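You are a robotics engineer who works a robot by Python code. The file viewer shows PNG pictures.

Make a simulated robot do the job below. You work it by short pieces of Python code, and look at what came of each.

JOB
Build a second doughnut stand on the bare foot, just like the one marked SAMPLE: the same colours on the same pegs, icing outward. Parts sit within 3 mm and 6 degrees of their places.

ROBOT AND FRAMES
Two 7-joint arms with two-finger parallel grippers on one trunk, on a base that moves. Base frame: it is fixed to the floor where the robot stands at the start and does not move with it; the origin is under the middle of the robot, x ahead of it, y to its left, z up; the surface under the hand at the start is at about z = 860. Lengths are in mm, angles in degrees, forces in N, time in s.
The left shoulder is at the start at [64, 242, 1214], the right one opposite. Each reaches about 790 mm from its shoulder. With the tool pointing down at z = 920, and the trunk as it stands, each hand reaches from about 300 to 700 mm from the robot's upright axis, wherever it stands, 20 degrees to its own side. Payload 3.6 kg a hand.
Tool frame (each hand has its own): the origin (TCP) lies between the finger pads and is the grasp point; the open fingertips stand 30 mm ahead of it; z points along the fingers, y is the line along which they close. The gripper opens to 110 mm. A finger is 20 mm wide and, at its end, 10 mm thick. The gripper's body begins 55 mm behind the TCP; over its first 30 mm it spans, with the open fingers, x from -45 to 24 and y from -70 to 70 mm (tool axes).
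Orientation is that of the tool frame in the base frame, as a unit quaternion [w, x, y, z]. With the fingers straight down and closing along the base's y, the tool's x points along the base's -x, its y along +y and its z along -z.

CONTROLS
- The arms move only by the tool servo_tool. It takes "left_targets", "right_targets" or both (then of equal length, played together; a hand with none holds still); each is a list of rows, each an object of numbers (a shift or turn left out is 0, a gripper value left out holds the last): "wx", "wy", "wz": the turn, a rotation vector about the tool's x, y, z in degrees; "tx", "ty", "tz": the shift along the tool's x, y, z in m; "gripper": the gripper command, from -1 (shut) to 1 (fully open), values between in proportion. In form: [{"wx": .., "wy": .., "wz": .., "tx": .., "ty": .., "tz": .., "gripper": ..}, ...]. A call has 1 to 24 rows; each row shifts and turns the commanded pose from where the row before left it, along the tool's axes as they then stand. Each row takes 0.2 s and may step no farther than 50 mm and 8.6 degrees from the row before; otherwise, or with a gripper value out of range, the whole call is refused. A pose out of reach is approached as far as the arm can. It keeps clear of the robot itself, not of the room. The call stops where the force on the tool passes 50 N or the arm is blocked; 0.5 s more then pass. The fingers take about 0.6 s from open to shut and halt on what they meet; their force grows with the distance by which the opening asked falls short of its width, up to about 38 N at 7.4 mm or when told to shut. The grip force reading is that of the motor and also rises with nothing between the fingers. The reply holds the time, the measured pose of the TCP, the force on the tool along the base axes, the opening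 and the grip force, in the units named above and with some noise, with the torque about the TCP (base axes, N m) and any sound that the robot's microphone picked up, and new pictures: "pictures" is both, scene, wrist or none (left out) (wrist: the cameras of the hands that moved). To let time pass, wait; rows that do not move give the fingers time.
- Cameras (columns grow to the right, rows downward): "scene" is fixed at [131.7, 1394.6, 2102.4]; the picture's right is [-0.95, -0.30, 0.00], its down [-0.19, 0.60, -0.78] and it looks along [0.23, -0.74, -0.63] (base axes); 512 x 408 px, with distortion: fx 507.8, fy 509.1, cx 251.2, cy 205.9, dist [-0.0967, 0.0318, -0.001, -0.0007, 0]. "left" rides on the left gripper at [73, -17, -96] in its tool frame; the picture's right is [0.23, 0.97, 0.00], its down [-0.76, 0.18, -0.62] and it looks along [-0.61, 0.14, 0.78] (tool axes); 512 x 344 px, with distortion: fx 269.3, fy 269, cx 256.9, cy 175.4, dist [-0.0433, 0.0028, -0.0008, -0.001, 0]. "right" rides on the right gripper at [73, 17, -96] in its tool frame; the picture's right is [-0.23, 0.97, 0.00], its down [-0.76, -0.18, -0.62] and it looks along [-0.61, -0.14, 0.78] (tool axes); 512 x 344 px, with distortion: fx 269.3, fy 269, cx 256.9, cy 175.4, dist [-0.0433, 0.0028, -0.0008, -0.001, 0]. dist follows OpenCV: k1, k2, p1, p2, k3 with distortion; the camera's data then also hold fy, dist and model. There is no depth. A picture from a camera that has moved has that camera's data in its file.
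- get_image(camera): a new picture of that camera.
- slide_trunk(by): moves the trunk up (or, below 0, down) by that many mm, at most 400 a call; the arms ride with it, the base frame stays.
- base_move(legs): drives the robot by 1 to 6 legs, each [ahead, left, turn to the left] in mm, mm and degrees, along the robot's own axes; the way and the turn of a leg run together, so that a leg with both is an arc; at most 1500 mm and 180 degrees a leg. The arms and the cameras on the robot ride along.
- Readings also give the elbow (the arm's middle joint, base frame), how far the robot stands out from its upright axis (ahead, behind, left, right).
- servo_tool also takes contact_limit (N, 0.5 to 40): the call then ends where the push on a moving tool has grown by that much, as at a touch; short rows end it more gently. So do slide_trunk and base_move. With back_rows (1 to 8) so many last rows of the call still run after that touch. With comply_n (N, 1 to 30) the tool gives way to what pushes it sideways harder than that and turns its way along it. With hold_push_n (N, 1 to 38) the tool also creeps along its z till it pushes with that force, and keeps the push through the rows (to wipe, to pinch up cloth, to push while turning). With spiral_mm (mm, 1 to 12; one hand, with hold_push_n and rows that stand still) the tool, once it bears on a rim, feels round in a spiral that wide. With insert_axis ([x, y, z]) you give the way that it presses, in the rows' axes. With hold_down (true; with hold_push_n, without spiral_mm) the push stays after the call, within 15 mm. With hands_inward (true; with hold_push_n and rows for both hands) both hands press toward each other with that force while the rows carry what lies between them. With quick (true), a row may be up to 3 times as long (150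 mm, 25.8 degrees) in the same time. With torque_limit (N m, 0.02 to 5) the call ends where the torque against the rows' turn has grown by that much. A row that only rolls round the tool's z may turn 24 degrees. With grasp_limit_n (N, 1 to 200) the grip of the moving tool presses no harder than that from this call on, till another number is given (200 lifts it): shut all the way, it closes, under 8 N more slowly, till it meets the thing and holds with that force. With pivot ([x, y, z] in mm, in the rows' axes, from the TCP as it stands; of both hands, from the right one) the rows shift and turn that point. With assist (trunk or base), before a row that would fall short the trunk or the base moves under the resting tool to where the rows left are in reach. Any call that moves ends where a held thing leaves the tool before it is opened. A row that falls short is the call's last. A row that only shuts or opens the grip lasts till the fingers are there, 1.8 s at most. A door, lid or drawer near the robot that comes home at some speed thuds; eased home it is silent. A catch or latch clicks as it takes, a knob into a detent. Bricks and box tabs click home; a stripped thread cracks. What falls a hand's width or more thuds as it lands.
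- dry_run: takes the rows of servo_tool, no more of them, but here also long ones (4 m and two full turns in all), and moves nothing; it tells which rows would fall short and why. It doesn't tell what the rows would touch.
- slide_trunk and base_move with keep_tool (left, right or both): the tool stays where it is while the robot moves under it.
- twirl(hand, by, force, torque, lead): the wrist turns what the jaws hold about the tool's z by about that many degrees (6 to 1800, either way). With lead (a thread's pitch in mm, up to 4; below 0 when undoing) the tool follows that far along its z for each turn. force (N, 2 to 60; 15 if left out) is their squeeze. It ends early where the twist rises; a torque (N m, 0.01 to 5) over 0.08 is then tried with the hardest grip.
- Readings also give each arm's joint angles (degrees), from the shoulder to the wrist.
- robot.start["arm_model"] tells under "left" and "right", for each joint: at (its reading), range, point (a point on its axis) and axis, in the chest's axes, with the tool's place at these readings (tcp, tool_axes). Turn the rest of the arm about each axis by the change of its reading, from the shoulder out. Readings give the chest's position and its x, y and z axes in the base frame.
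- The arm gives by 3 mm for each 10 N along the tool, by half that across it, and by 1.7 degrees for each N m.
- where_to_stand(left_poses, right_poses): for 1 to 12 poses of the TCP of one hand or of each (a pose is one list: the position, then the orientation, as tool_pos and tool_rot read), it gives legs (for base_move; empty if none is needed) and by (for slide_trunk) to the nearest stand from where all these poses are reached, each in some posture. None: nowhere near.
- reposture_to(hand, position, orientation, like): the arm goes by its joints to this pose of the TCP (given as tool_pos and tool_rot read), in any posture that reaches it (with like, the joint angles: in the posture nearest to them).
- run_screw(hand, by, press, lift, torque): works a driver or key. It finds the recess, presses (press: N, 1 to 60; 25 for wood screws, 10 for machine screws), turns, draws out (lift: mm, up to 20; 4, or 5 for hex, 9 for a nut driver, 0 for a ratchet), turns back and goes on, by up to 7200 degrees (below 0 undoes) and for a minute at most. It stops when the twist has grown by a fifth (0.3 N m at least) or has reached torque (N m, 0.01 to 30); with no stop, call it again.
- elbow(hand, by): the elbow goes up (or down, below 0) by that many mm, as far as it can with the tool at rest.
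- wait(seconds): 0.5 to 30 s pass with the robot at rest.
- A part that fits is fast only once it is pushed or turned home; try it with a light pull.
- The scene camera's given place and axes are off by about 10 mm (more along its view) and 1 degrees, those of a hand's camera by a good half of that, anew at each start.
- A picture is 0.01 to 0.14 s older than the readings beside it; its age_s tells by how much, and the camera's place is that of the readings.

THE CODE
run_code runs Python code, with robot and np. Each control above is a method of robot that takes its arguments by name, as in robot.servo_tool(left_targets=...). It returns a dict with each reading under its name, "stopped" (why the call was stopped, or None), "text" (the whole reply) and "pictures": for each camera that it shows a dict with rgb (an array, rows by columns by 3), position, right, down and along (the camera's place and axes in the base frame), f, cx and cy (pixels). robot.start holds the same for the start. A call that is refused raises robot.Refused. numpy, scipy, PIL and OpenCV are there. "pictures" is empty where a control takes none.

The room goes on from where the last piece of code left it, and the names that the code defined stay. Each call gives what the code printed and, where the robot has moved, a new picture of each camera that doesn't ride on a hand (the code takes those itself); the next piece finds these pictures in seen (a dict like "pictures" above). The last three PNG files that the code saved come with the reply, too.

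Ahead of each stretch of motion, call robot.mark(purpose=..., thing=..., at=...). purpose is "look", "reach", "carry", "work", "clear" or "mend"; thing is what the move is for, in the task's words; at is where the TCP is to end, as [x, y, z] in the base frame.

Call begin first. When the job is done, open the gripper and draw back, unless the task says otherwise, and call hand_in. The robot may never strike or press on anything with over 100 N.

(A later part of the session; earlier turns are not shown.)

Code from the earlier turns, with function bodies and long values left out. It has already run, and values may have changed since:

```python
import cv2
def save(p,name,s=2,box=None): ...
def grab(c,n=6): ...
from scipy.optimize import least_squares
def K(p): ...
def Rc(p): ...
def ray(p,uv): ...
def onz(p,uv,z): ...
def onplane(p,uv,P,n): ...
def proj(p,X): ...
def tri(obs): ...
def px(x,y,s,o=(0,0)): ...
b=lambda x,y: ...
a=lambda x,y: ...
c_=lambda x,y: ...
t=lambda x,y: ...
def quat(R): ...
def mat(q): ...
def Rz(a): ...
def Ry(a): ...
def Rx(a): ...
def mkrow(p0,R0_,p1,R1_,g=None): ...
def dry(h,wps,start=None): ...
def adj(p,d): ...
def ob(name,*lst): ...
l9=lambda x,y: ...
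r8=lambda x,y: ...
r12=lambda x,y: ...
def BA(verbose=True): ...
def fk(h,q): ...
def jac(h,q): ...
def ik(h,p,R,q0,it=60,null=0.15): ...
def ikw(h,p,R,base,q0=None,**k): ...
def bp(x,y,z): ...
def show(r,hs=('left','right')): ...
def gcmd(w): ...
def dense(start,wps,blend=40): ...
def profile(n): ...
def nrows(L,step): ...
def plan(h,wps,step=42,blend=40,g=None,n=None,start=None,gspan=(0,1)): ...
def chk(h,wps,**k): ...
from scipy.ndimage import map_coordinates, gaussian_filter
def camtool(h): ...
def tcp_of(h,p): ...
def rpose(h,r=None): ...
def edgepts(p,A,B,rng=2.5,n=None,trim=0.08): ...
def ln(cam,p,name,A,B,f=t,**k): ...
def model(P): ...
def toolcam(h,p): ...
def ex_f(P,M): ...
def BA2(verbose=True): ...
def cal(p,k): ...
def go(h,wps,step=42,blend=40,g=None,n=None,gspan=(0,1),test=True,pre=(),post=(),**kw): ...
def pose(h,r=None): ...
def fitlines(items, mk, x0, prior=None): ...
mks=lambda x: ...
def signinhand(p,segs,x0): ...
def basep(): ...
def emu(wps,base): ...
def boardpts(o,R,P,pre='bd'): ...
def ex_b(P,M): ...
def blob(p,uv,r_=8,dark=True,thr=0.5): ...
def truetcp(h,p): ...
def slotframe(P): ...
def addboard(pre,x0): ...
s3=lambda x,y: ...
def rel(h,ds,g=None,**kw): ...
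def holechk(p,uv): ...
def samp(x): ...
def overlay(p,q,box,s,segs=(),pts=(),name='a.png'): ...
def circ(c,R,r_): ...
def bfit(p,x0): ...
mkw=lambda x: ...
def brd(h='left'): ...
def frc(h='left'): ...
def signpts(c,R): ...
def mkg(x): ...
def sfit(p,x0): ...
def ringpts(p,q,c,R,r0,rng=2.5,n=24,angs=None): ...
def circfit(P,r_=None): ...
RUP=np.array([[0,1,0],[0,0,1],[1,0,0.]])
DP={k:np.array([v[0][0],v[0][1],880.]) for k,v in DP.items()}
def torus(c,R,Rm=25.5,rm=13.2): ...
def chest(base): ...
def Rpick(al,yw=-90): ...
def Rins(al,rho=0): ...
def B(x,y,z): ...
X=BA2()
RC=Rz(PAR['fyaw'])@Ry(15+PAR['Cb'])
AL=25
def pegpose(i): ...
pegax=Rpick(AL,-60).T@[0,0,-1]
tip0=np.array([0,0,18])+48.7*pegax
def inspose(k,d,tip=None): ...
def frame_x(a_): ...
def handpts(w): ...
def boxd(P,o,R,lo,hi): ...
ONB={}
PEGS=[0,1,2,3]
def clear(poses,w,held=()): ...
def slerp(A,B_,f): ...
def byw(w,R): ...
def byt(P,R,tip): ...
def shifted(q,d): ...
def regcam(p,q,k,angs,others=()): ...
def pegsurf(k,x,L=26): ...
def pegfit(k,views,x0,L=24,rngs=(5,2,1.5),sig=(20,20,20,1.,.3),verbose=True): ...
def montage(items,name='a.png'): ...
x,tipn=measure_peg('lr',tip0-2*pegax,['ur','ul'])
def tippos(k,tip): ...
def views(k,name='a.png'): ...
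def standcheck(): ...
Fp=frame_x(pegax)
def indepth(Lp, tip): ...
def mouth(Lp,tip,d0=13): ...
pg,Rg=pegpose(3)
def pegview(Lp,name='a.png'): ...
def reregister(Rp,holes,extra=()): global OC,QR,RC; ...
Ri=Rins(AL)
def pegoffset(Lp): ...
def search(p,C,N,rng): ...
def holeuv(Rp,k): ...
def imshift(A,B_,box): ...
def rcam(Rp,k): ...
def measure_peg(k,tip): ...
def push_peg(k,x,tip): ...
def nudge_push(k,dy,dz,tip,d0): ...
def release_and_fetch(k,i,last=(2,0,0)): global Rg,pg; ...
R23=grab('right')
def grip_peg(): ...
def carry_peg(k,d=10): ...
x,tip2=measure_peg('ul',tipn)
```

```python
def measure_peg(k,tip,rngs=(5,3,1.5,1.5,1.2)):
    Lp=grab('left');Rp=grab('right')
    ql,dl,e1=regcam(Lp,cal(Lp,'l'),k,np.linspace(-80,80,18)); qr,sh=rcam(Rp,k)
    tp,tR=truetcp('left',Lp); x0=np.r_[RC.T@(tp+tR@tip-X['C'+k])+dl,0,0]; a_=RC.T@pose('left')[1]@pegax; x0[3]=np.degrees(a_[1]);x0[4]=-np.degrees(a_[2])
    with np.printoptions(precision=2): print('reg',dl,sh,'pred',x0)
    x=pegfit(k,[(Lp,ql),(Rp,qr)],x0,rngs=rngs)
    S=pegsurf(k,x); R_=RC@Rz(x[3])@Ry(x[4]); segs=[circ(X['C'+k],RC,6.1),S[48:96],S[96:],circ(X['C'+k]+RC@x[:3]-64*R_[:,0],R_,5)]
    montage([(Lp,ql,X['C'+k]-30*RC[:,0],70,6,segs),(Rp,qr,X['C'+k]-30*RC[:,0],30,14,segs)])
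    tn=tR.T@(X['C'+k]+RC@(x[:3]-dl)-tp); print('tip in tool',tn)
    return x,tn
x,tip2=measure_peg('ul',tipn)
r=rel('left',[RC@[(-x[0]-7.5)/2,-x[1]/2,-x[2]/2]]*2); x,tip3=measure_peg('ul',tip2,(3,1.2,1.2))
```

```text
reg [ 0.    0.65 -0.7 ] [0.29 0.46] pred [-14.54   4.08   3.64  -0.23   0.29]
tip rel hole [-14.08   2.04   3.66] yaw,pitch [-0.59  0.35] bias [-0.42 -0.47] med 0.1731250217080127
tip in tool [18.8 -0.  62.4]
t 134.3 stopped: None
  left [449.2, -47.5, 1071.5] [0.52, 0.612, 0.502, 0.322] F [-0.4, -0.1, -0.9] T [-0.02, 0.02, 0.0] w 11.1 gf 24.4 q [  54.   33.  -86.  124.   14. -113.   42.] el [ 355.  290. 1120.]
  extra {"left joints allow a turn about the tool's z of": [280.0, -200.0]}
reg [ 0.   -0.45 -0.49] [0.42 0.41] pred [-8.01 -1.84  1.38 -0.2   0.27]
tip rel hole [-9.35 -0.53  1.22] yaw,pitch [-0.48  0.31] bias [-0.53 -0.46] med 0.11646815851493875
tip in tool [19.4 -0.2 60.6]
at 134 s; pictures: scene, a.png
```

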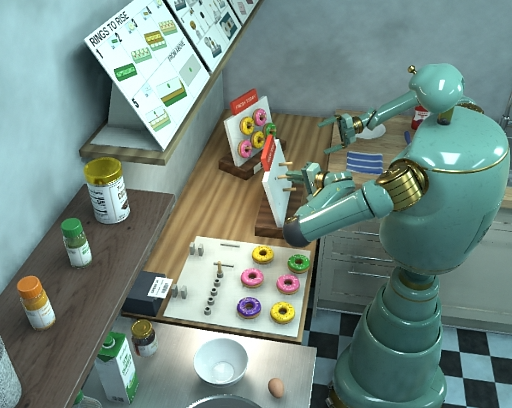

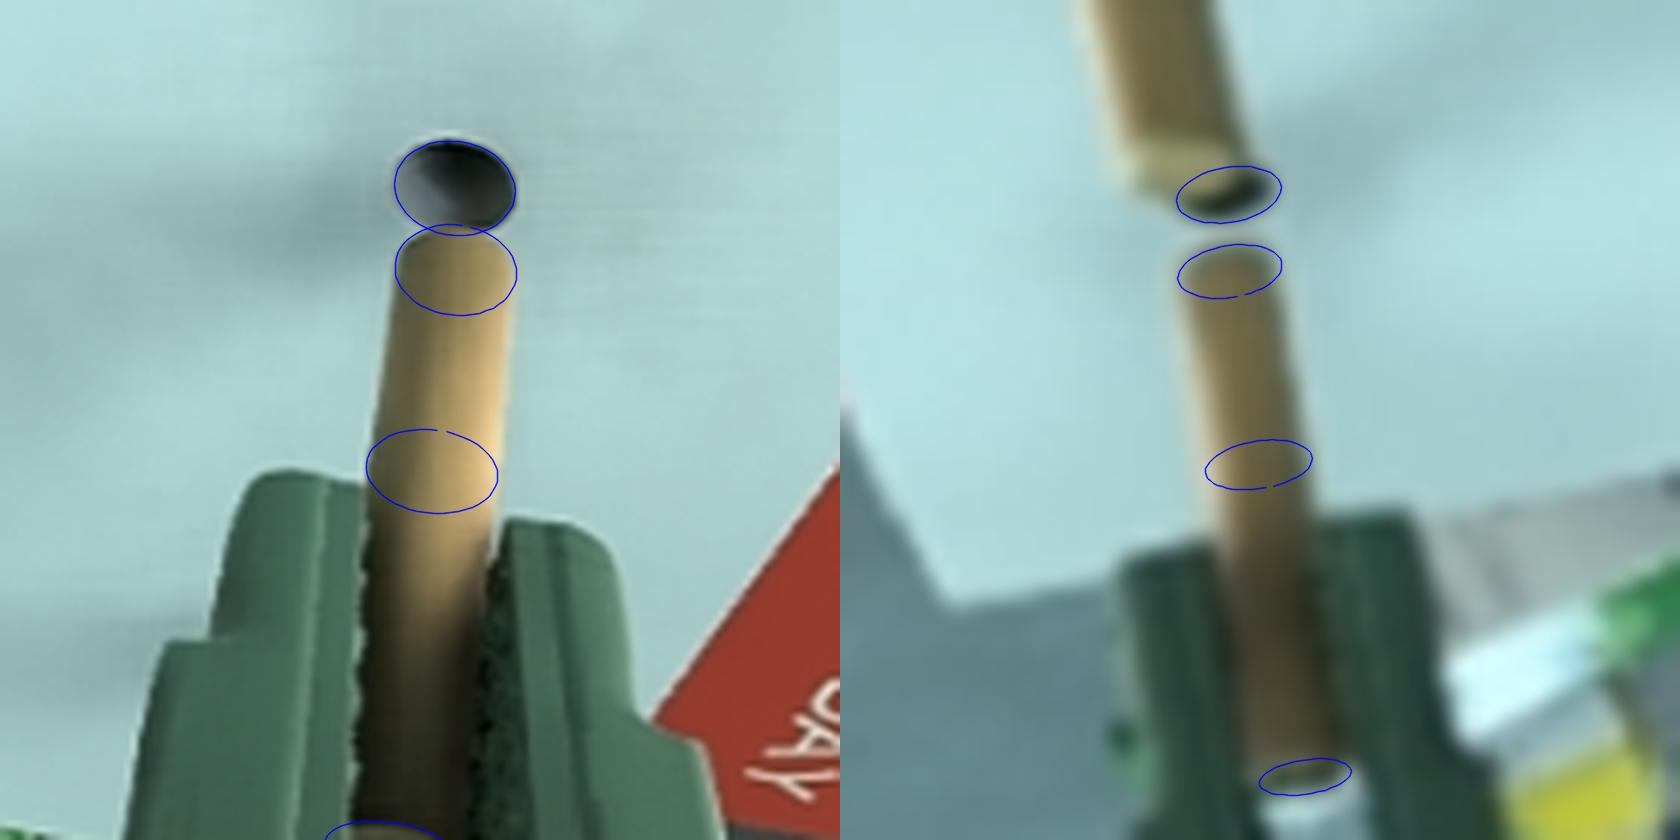

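```python
def close_in(k,x,dist=2.5):
    La,Ra=grab('left',4),grab('right',4); qa,dl,_=regcam(La,cal(La,'l'),k,np.linspace(-70,70,18)); qr,sha=rcam(Ra,k)
    dcmd=np.array([-x[0]-dist,-x[1],-x[2]]); n=2 if dcmd[0]>4 else 1
    r=rel('left',[RC@dcmd/n]*n)
    Lb,Rb_=grab('left',4),grab('right',4); qb,dl2,_=regcam(Lb,shifted(qa,RC@dcmd),k,np.linspace(-70,70,18)); uL=proj(qb,X['C'+k])
    P=X['C'+k]+RC@(x[:3]+[-45,0,0]); u0=proj(qr,P); g0=proj(qr,P+RC@dcmd)-u0; c=np.round(u0).astype(int)
    g=lambda p:gaussian_filter(p['rgb'][...,1].astype(np.float32),0.8); T_=g(Ra)[c[1]-14:c[1]+6,c[0]-9:c[0]+9]
    _,W=cv2.findTransformECC(T_,g(Rb_),np.array([[1,0,c[0]-9+g0[0]],[0,1,c[1]-14+g0[1]]],np.float32),cv2.MOTION_TRANSLATION,(3,100,1e-6),None,1)
    uR=u0+W[:,2]-[c[0]-9,c[1]-14]-(rcam(Rb_,k)[1]-sha)
    s=least_squares(lambda d:np.r_[proj(shifted(qa,RC@d),X['C'+k])-uL,proj(qr,P+RC@d)-uR],dcmd)
    xn=x[:3]+s.x
    with np.printoptions(precision=2): print('cmd',dcmd,'moved',s.x,'res',s.fun,'now',xn)
    montage([(Lb,qb,X['C'+k]-5*RC[:,0],25,12,[circ(X['C'+k],RC,6.1),circ(X['C'+k]+RC@(xn-[1,0,0]),RC,6)])],'b.png')
    return xn
x=close_in('ul',x); tip2=(tip2+tip3)/2
if np.hypot(x[1],x[2])<1.3: d=push_peg('ul',x,tip2)
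```

```text
t 134.9 stopped: None
  left [457.3, -46.6, 1067.5] [0.52, 0.612, 0.502, 0.322] F [-0.1, -0.4, 0.9] T [-0.01, -0.01, 0.03] w 11.1 gf 24.7 q [  55.   33.  -86.  123.   14. -112.   42.] el [ 360.  291. 1119.]
  extra {"left joints allow a turn about the tool's z of": [280.0, -200.0]}
cmd [ 6.85  0.53 -1.22] moved [ 7.12  0.12 -1.99] res [ 0.03  0.01 -0.07  0.02] now [-2.23 -0.41 -0.77]
t 137.6 stopped: stopped in row 10 (left hand): the force on the tool changed by as much as was asked; the commanded pose now lies on the row's line, as far along as the tool got
  left [471.7, -44.0, 1063.2] [0.52, 0.612, 0.502, 0.321] F [-3.3, -0.5, 0.3] T [0.0, 0.0, 0.01] w 11.1 gf 24.8 q [  56.   35.  -87.  120.   13. -107.   42.] el [ 360.  300. 1129.]
  extra {"left joints allow a turn about the tool's z of": [270.0, -210.0], 'stopped in row 10 (left hand)': "the force on the tool changed by as much as was asked; the commanded pose now lies on the row's line, as far along as the tool got"}
  tip [14.6  0.2 -0.4] F [-3.3 -0.1 -0.6]
  peg depth 13.5
at 138 s; pictures: scene, b.png, a.png
```

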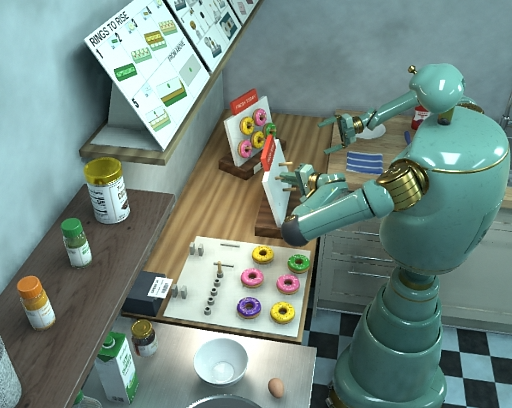

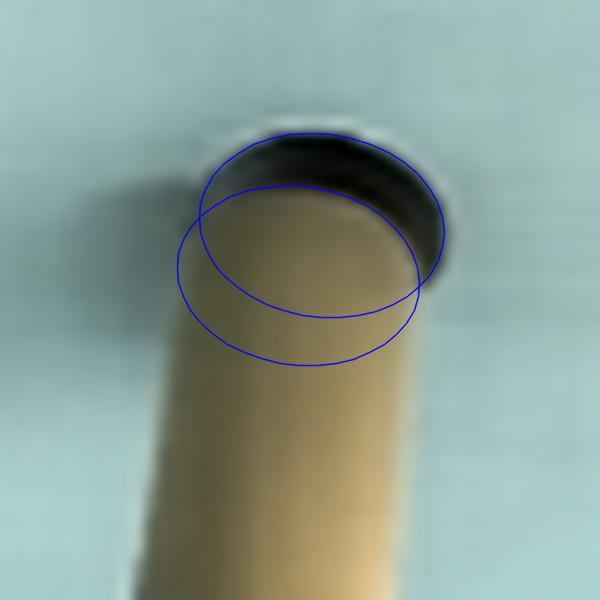

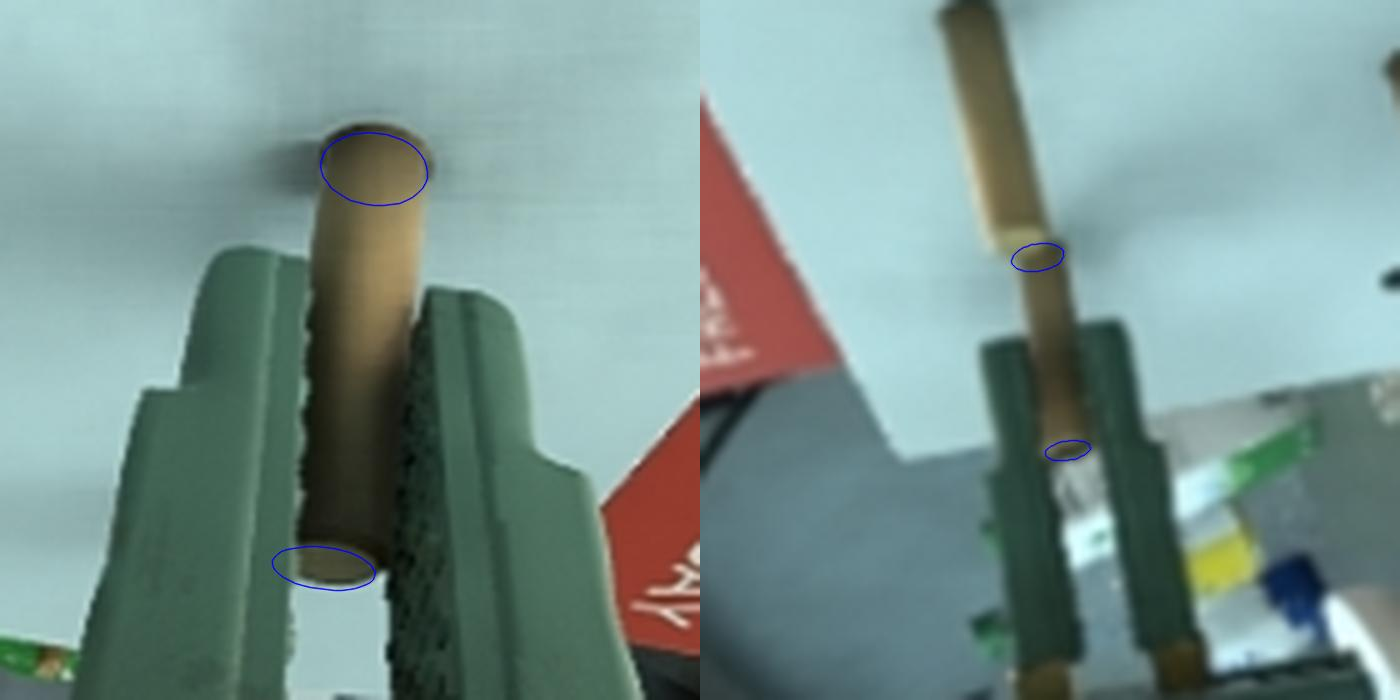

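```python
release_and_fetch('ul',0,None)
R23=grab('right'); save(R23,'b.png',5,(160,0,420,180))
grip_peg(); carry_peg('ll',11)
x,tip2=measure_peg('ll',tipn,(5,3,1.2,1.2))
```

```text
peg depth 13.5
t 138.3 stopped: None
  extra {'left_mean force': [-1.33, 0.3, 0.01], 'right_mean force': [-0.12, 0.26, 0.25], "left joints allow a turn about the tool's z of": [270.0, -210.0]}
{'pegul': (15, 0)}
t 142.1 stopped: None
  left [605.6, 305.2, 936.5] [0.194, 0.441, 0.871, -0.097] F [0.4, -0.6, 0.8] T [0.01, 0.0, 0.0] w 36.5 gf 0.0 q [ 60.  71. -80.  75. 114. -52. -23.] el [ 310.  462. 1230.]
  extra {"left joints allow a turn about the tool's z of": [150.0, -200.0]}
[ 1.1 -1.8  5.1]
  err in tool [4.1 0.2 3.7]
t 143.7 stopped: None
  left [603.6, 306.5, 932.2] [0.192, 0.438, 0.873, -0.096] F [-0.1, 0.4, 0.0] T [-0.01, 0.0, 0.0] w 11.2 gf 23.9 q [ 59.  71. -80.  76. 114. -51. -22.] el [ 309.  464. 1228.]
  extra {"left joints allow a turn about the tool's z of": [150.0, -200.0]}
{}
t 147.1 stopped: None
  left [415.5, -9.0, 987.6] [0.52, 0.613, 0.498, 0.326] F [0.2, 0.9, 0.0] T [-0.02, 0.02, 0.0] w 11.2 gf 24.2 q [  47.   36.  -96.  120.    0. -111.   52.] el [ 331.  321. 1096.]
  extra {"left joints allow a turn about the tool's z of": [280.0, -200.0]}
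reg [ 0.    0.43 -0.59] [0.41 0.33] pred [-13.28   0.    -2.08  -0.05  -0.28]
tip rel hole [-12.65  -2.24  -2.05] yaw,pitch [-0.17 -0.19] bias [-0.24 -0.6 ] med 0.058922284766896565
tip in tool [18.6 -0.  62.6]
at 147 s; pictures: scene, c.png, b.png, a.png
```

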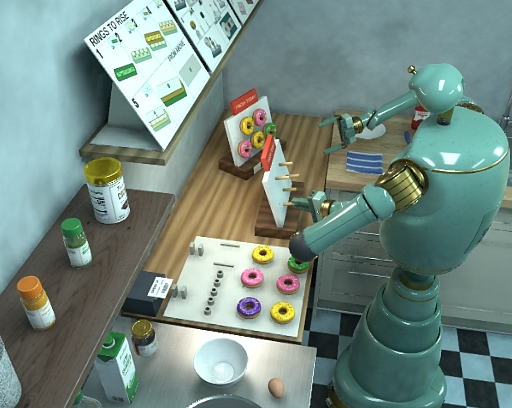

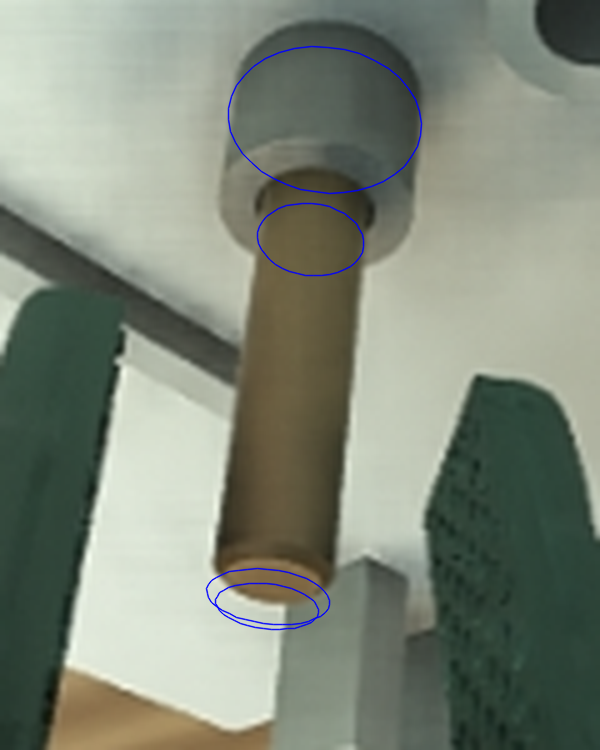

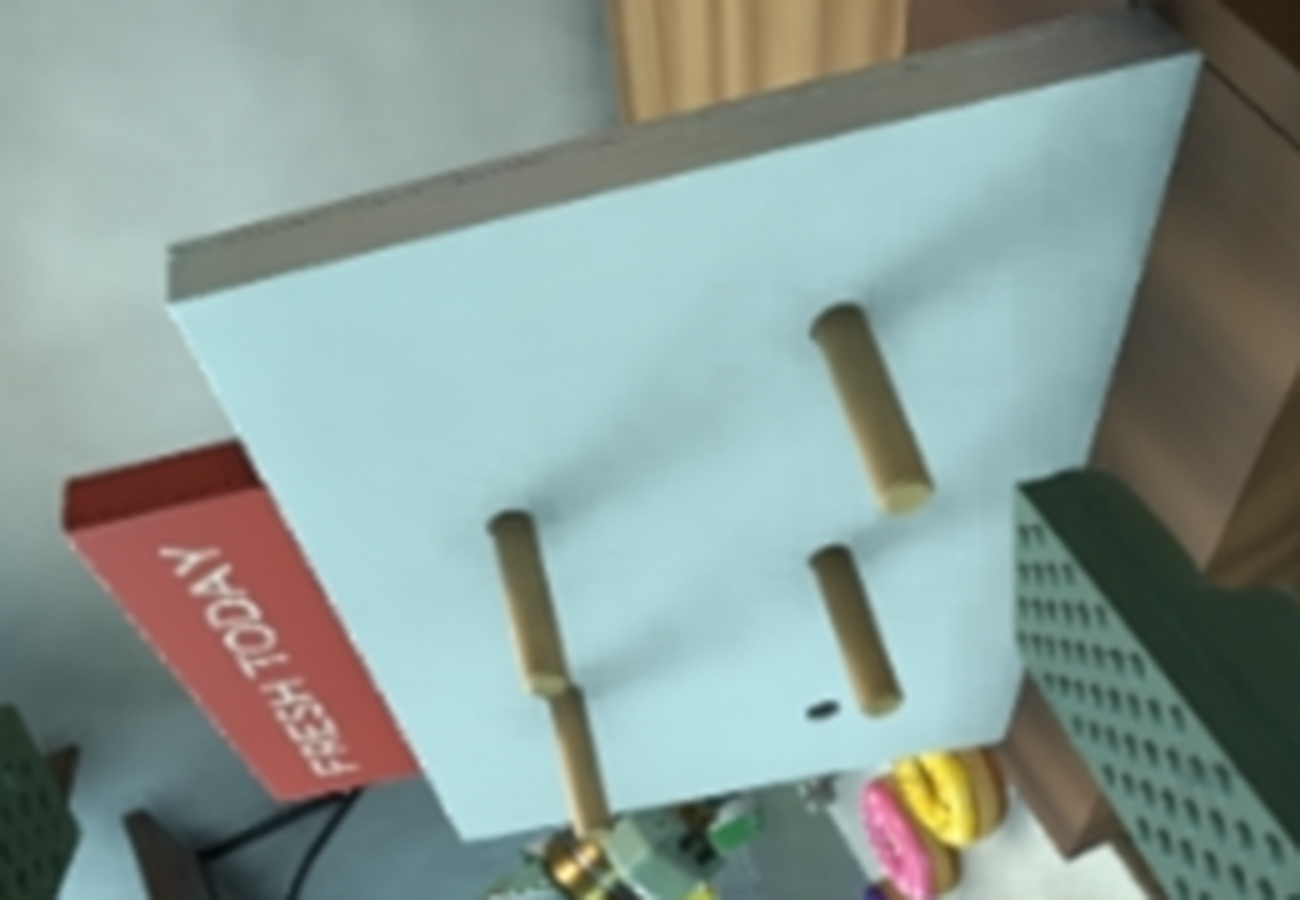

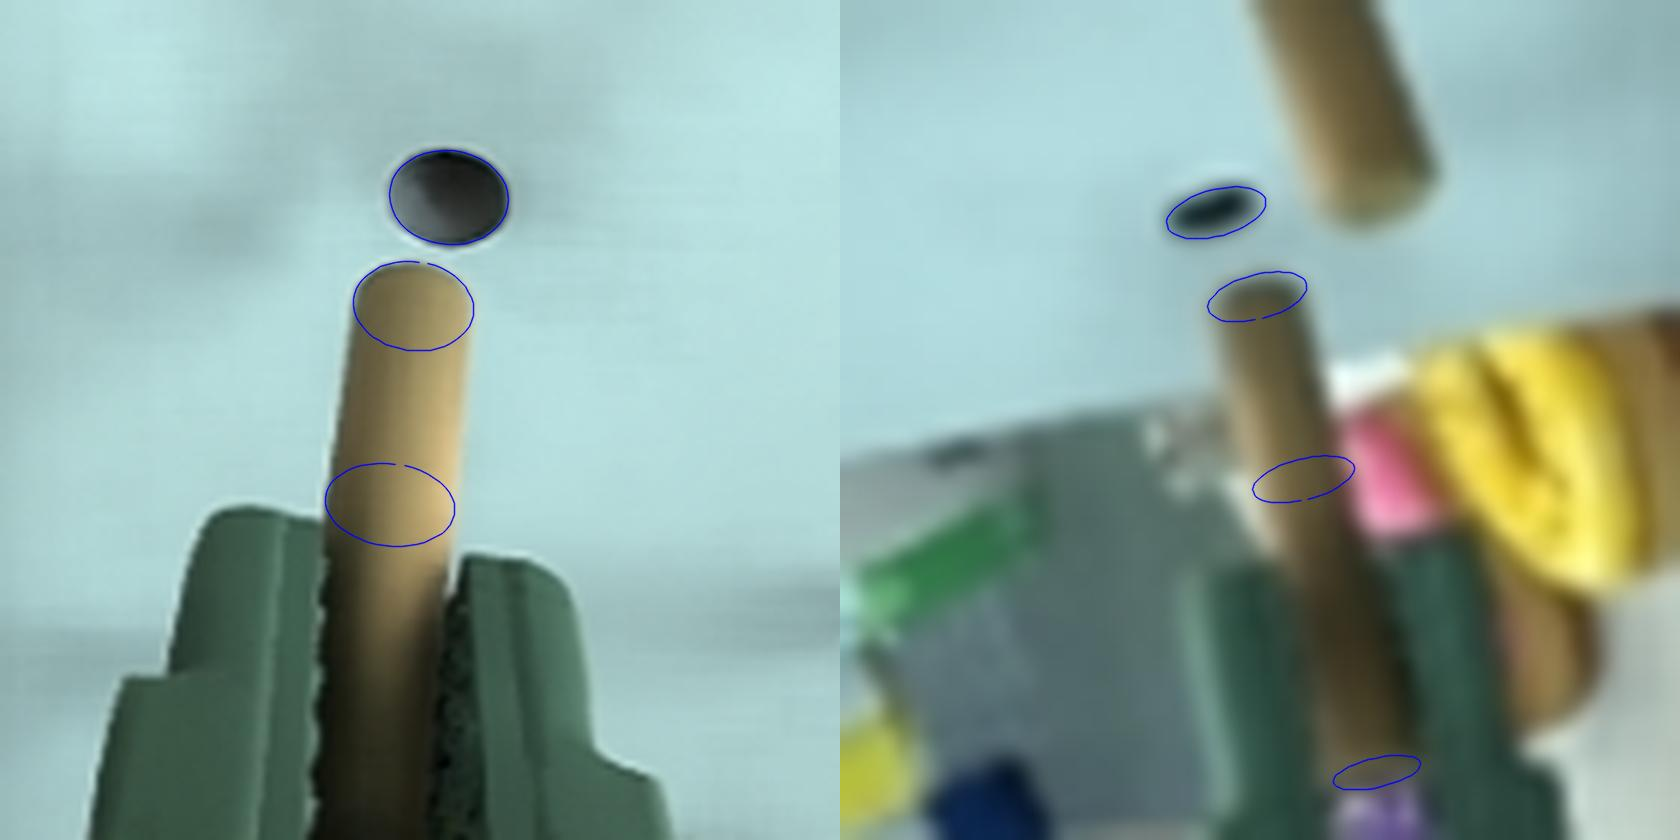

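```python
r=rel('left',[RC@[3.2,0.95,1.1]]*2); x,tip3=measure_peg('ll',tip2,(3,1.0,1.0))
```

```text
t 148.0 stopped: None
  left [422.0, -4.9, 988.1] [0.519, 0.612, 0.499, 0.326] F [0.7, -0.9, -0.8] T [0.02, 0.02, 0.01] w 11.2 gf 24.2 q [  47.   37.  -96.  120.    0. -110.   52.] el [ 332.  324. 1100.]
  extra {"left joints allow a turn about the tool's z of": [280.0, -200.0]}
reg [ 0.    1.45 -2.03] [0.37 0.34] pred [-6.21  0.58  0.31 -0.04 -0.16]
tip rel hole [-3.84 -1.59  0.62] yaw,pitch [-0.03 -0.05] bias [-0.07 -0.46] med 0.07549145838954896
tip in tool [17.7  0.3 65.7]
at 148 s; pictures: scene, a.png
```

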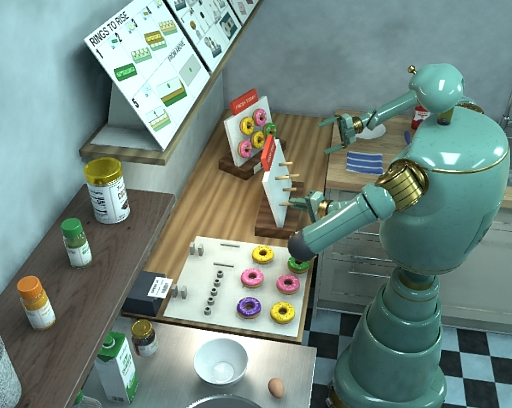

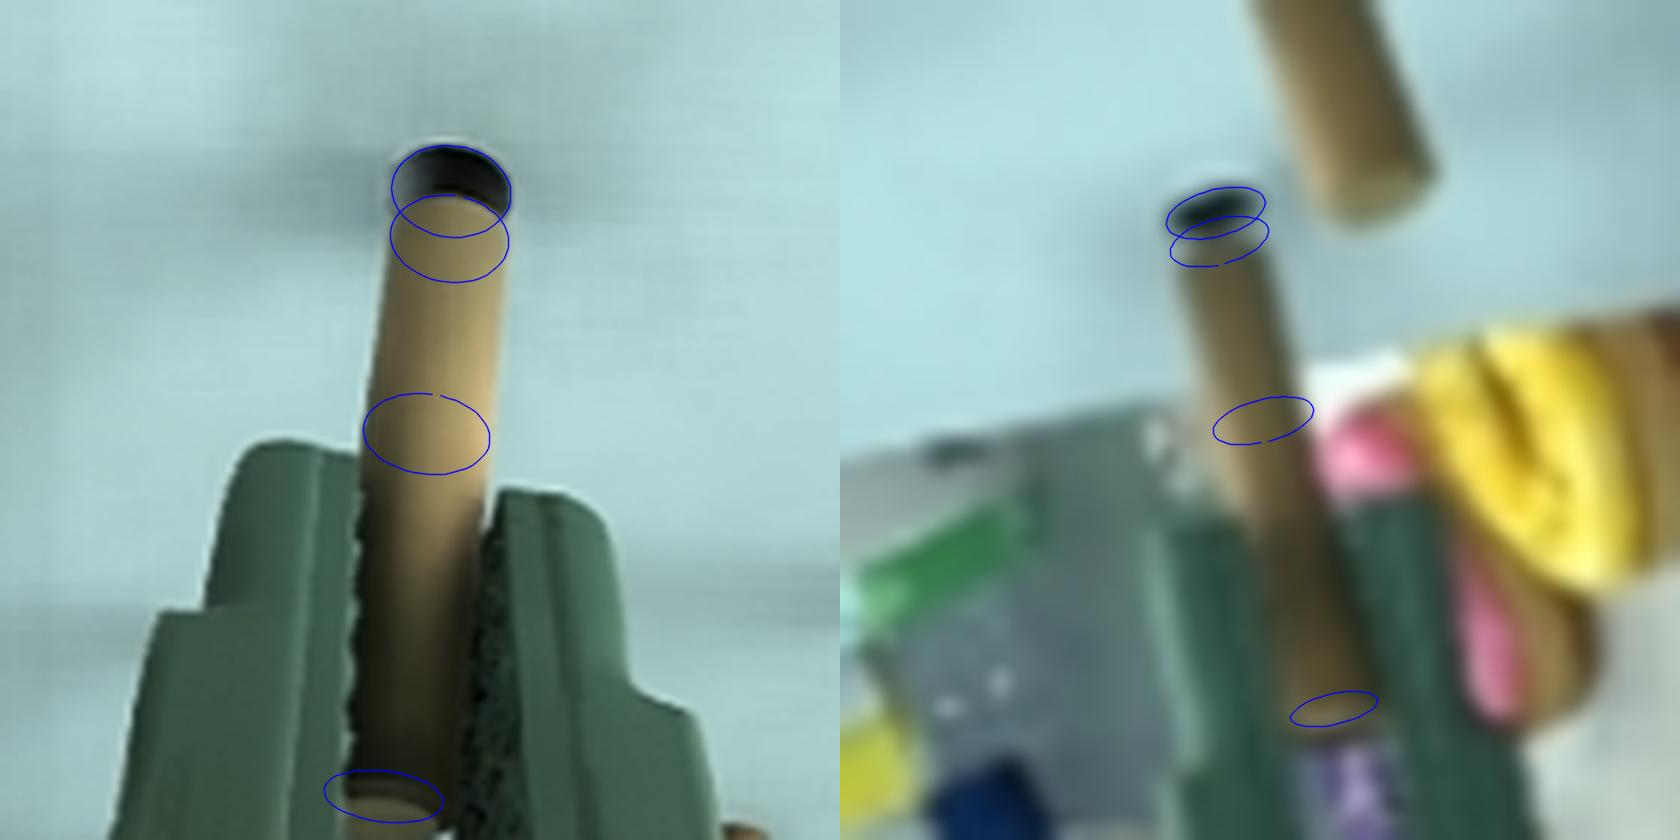

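```python
tip2=np.array([18.6,0,62.6]); d=push_peg('ll',np.array([-5.2,-0.1,0.2]),tip2)
```

```text
t 149.6 stopped: stopped in row 6 (left hand): the force on the tool changed by as much as was asked; the commanded pose now lies on the row's line, as far along as the tool got
  left [429.5, -3.4, 984.3] [0.52, 0.613, 0.498, 0.325] F [-1.1, -2.8, 1.8] T [-0.07, -0.07, -0.12] w 11.2 gf 23.8 q [  48.   38.  -96.  119.   -0. -108.   52.] el [ 334.  328. 1104.]
  extra {"left joints allow a turn about the tool's z of": [280.0, -200.0], 'stopped in row 6 (left hand)': "the force on the tool changed by as much as was asked; the commanded pose now lies on the row's line, as far along as the tool got"}
  tip [ 0.9  0.6 -0.6] F [-1.9 -2.6  1.3]
  peg depth 0.9
at 150 s; pictures: scene, a.png
```

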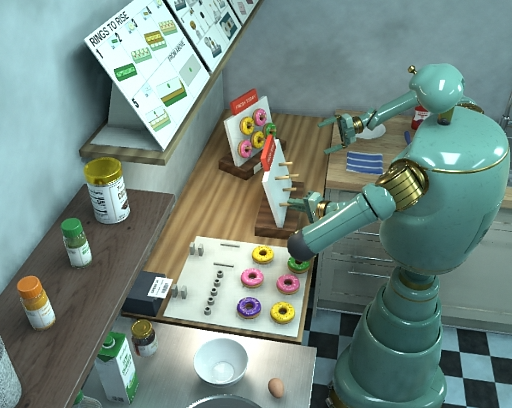

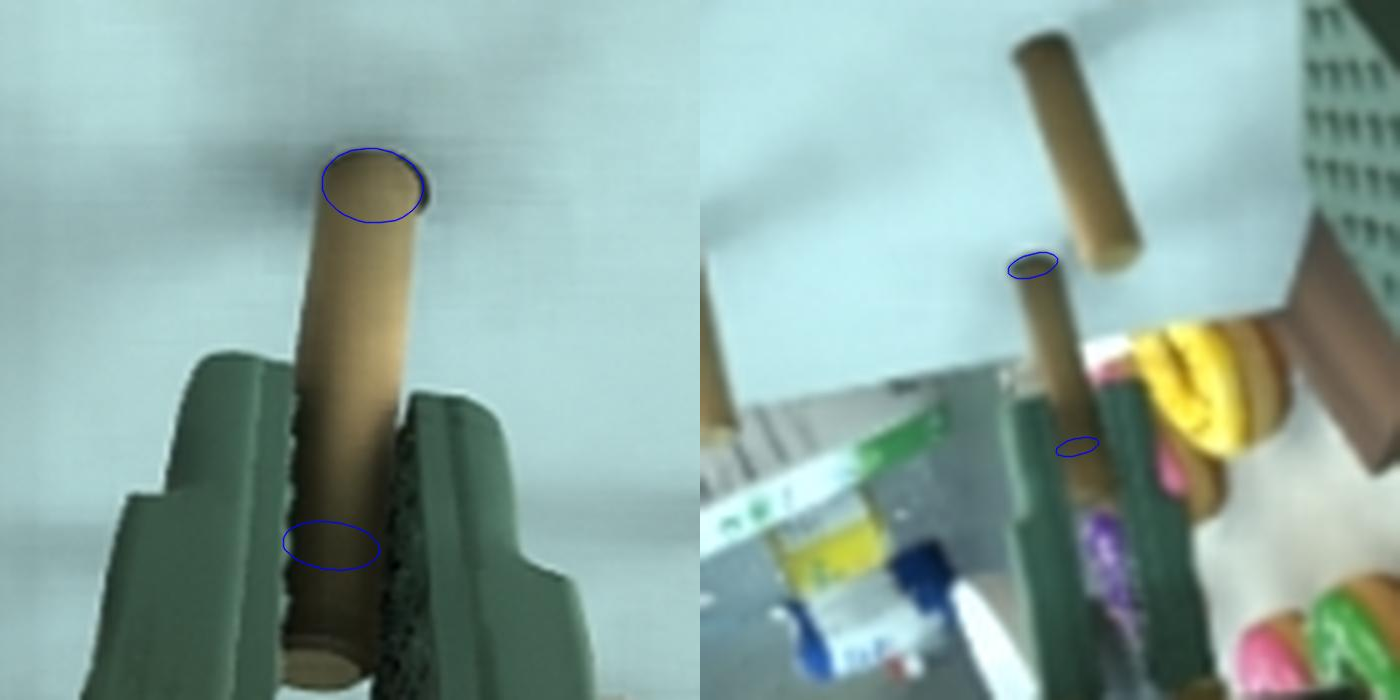

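```python
d=nudge_push('ll',-1.0,1.0,tip2,0.9)
```

```text
t 151.7 stopped: None
  left [442.8, -1.8, 981.7] [0.52, 0.613, 0.498, 0.326] F [-4.2, 0.0, 0.5] T [-0.02, 0.06, 0.01] w 11.2 gf 23.4 q [  49.   39.  -96.  117.   -1. -105.   51.] el [ 337.  329. 1110.]
  extra {"left joints allow a turn about the tool's z of": [280.0, -210.0]}
  tip [15.1  0.4  1.3] F [-4.1  0.5 -0.7]
  peg depth 14.0
at 152 s; pictures: scene, a.png
```

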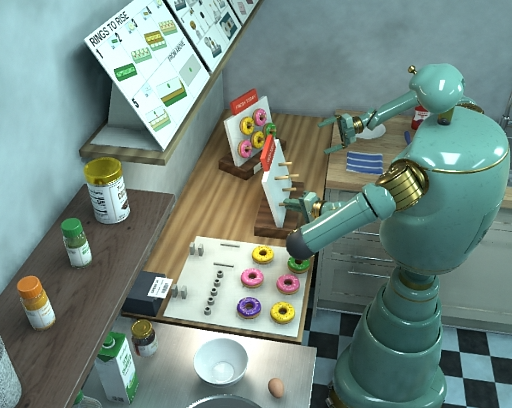

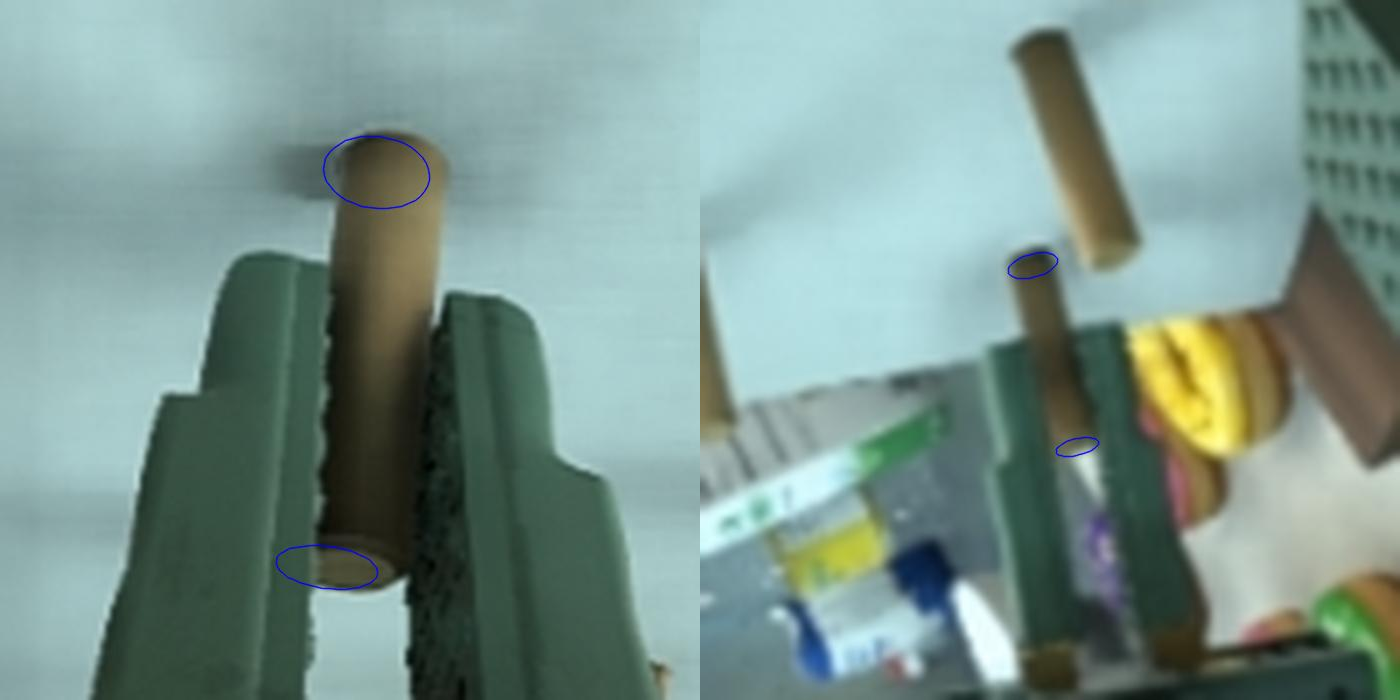

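```python
ONB['ll']=False
for k in DP: DP[k][2]=881.5
dc=np.array([0,0,22.5])
def dpose(n,yw=-75): R=Rpick(AL,yw); return DP[n]-R@dc,R
def hang(k,d,dz=-2.5,c=None): return X['C'+k]+RC@[-15-d,0,dz]-Ri@(dc if c is None else c),Ri
DH=np.vstack([circ(dc+s*pegax,Fp,r_)[::3] for s,r_ in ((15,28),(0,38),(-15,28))])
ORDER=[('dg','lr'),('dp2','ur'),('dy1','lm'),('dy2','ul'),('dp1','ll')]
def carrywps(p,R,k,c=None): return [(p+[0,0,55],R),byt(B(-88,175,88),slerp(R,Ri,.9),dc),hang(k,75,c=c),hang(k,58,c=c)]
def fetchwps(pl,Rl,n,back):
    p,R=dpose(n); return [(pl-back*RC[:,0],Rl),byt(B(-75,175,88),slerp(R,Ri,.85),dc),(p+[0,0,65],R),(p+[0,0,32],R)]
DPs=dict(DP); ONs=dict(ONB); pl,Rl=pose('left'); cur=(pl,Rl); back=35
for n,k in ORDER:
    w1=fetchwps(*cur,n,back); rows1,ps=plan('left',w1,step=44,blend=[20,70,25],start=cur); print(n,len(rows1),clear(ps[1:],96),'at grasp',clear([dpose(n)],96))
    p,R=dpose(n); DP.pop(n); w2=carrywps(p,R,k); rows2,ps2=plan('left',w2,step=44,blend=[25,70,10],start=(p,R)); print('  ',k,len(rows2),clear(ps2[1:-1],76,[DH]))
    print('    ',dry('left',[cur]+ps[1::2]+[(p,R)]+ps2[1::2]+[hang(k,0)])['text'][:170])
    ONB[k]=True; cur=hang(k,0,-5); back=62
DP=DPs; ONB=ONs
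```

```text
dg 14 {'foot': (23, 0), 'dg': (11, 12)} at grasp {'table': (3, 0), 'dy1': (33, 0), 'dg': (10, 0)}
   lr 19 {'pegll': (21, 11), 'peglm': (23, 13), 'peglr': (24, 15)}
     every row is in reach
dp2 19 {'foot': (16, 0), 'ringlr': (21, 0), 'pegur': (31, 1), 'pegul': (32, 4), 'dp2': (11, 17), 'dp1': (27, 17)} at grasp {'table': (3, 0), 'dp1': (24, 0), 'dp2': (10, 0)}
   ur 18 {'pegll': (24, 11), 'pegul': (23, 13), 'peglm': (34, 14), 'pegur': (23, 14)}
     left hand would fall short: row 15, 16 (row 15: joint 4 at its end (1 is at the shoulder); short by 38.0 mm and 12.0 degrees; another posture of the arm reaches the last 
dy1 18 {'peglr': (32, 0), 'ringlr': (28, 0), 'ringur': (22, 0), 'peglm': (19, 1), 'pegul': (18, 3), 'pegll': (27, 3), 'foot': (32, 6), 'dy1': (11, 16)} at grasp {'table': (3, 0), 'dy1': (10, 0)}
   lm 17 {'pegll': (21, 11), 'peglm': (24, 13)}
     every row is in reach
dy2 17 {'foot': (16, 0), 'ringur': (27, 0), 'ringlm': (21, 0), 'pegul': (31, 1), 'dy2': (11, 15), 'dv': (14, 15)} at grasp {'table': (3, 0), 'dy2': (10, 0), 'dv': (6, 0)}
   ul 16 {'dv': (28, 0), 'pegll': (26, 11), 'pegul': (23, 12)}
     left hand would fall short: row 6, 14, 15, 16, 17, 18 (row 6: joint 4 at its end (1 is at the shoulder); short by 29.0 mm and 6.0 degrees; another posture of the arm reac
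dp1 16 {'peglm': (32, 0), 'ringlm': (28, 0), 'ringul': (22, 0), 'pegul': (31, 1), 'pegll': (19, 1), 'dp1': (11, 14)} at grasp {'table': (3, 0), 'dp1': (10, 0)}
   ll 14 {'pegll': (23, 10)}
     every row is in reach
at 152 s; pictures: scene
```

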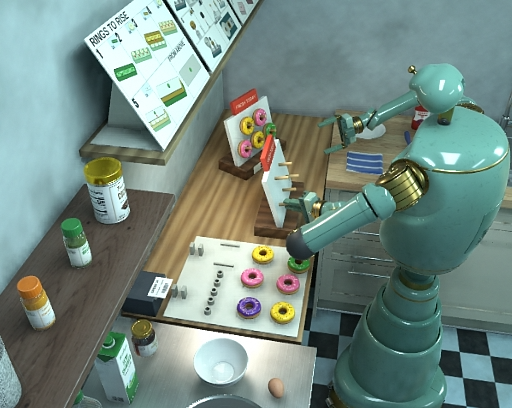

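```python
YW={'dg':-75,'dp2':-90,'dy1':-75,'dy2':-105,'dp1':-75}
def dpose(n): R=Rpick(AL,YW[n]); return DPs[n]-R@dc,R
DPs=dict(DP)
for f_,zb,xb in [(.9,88,-88),(1,80,-85),(1,75,-80)]:
  for n,k,kp in [('dp2','ur','lr'),('dy2','ul','lm')]:
    p,R=dpose(n); v1=byt([425,230,940],slerp(R,Ri,.55),dc); v2=byt(B(xb,165,zb),slerp(R,Ri,f_),dc)
    w=[(p+[0,0,45],R),v1,v2,hang(k,70),hang(k,58)]; rows,ps=plan('left',w,step=44,blend=[22,90,60,8],start=(p,R))
    d0=DP.pop(n); c=clear(ps[1:-1],76,[DH]); DP[n]=d0
    print(n,f_,len(rows),c,dry('left',[(pl-35*RC[:,0],Rl),v2,v1,(p,R)]+ps[:20])['text'][:150])
```

```text
dp2 0.9 18 {'dg': (9, 5), 'pegll': (23, 11), 'pegul': (19, 13), 'peglm': (28, 14), 'pegur': (19, 14)} every row is in reach
dy2 0.9 16 {'dv': (23, 0), 'dp2': (5, 4), 'dg': (10, 6), 'pegll': (23, 11), 'pegul': (20, 12)} every row is in reach
dp2 1 18 {'dg': (7, 6), 'pegll': (19, 11), 'pegul': (20, 13), 'peglm': (27, 14), 'pegur': (19, 14)} every row is in reach
dy2 1 17 {'dv': (22, 0), 'dp2': (4, 5), 'dg': (7, 6), 'pegll': (19, 12), 'pegul': (19, 13)} every row is in reach
dp2 1 18 {'dg': (5, 6), 'table': (35, 5), 'foot': (30, 9), 'pegll': (16, 12), 'pegul': (19, 13), 'peglm': (26, 14), 'pegur': (18, 14)} every row is in reach
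dy2 1 17 {'dv': (22, 0), 'dp2': (4, 5), 'table': (35, 5), 'dg': (6, 6), 'foot': (32, 10), 'pegll': (17, 12), 'pegul': (18, 13)} every row is in reach
at 152 s; pictures: scene
```

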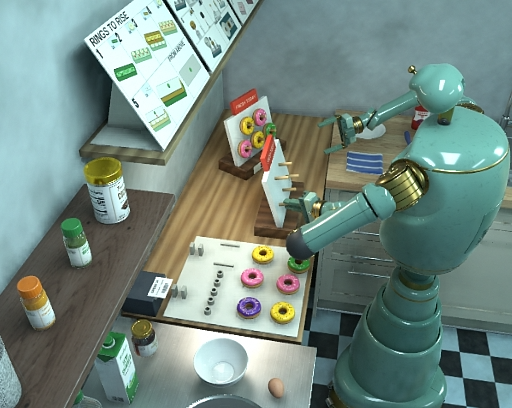

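```python
pl,Rl=pose('left')
robot.mark(purpose='clear',thing='peg',at=list(pl-35*RC[:,0]))
r=show(robot.servo_tool(left_targets=[{'gripper':gcmd(36)}]),())
robot.mark(purpose='reach',thing='green doughnut',at=list(dpose('dg')[0]))
r=go('left',fetchwps(pl,Rl,'dg',38),step=44,blend=[20,70,25],g=96,gspan=(0.35,1))
def dtorus(c,R): return [circ(c+R[:,0]*15*np.sin(a_),R,24.5+13.5*np.cos(a_)) for a_ in np.radians([-50,0,50,130,-130])]
def dview(n,name='a.png'):
    Lp=grab('left',3); overlay(Lp,cal(Lp,'l'),(130,0,390,230),4,dtorus(DP[n],RUP),name=name); print('err',pose('left')[0]-dpose(n)[0]); return Lp
Lp=dview('dg'); R24=grab('right'); save(R24,'b.png',5,(160,0,420,180))
```

```text
t 152.7 stopped: None
  extra {'left_mean force': [-0.36, -0.12, 0.39], 'right_mean force': [0.04, -0.13, -0.17], "left joints allow a turn about the tool's z of": [280.0, -210.0]}
t 156.0 stopped: None
  left [366.9, 190.9, 935.3] [0.177, 0.55, 0.807, -0.121] F [1.1, -0.1, 0.5] T [0.02, 0.0, 0.04] w 96.2 gf 0.1 q [ 50.  83. -88. 131.  62. -45.  25.] el [ 261.  506. 1251.]
  extra {"left joints allow a turn about the tool's z of": [200.0, -140.0]}
err [ 1.2 -0.2 33.1]
at 156 s; pictures: scene, a.png, b.png
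```

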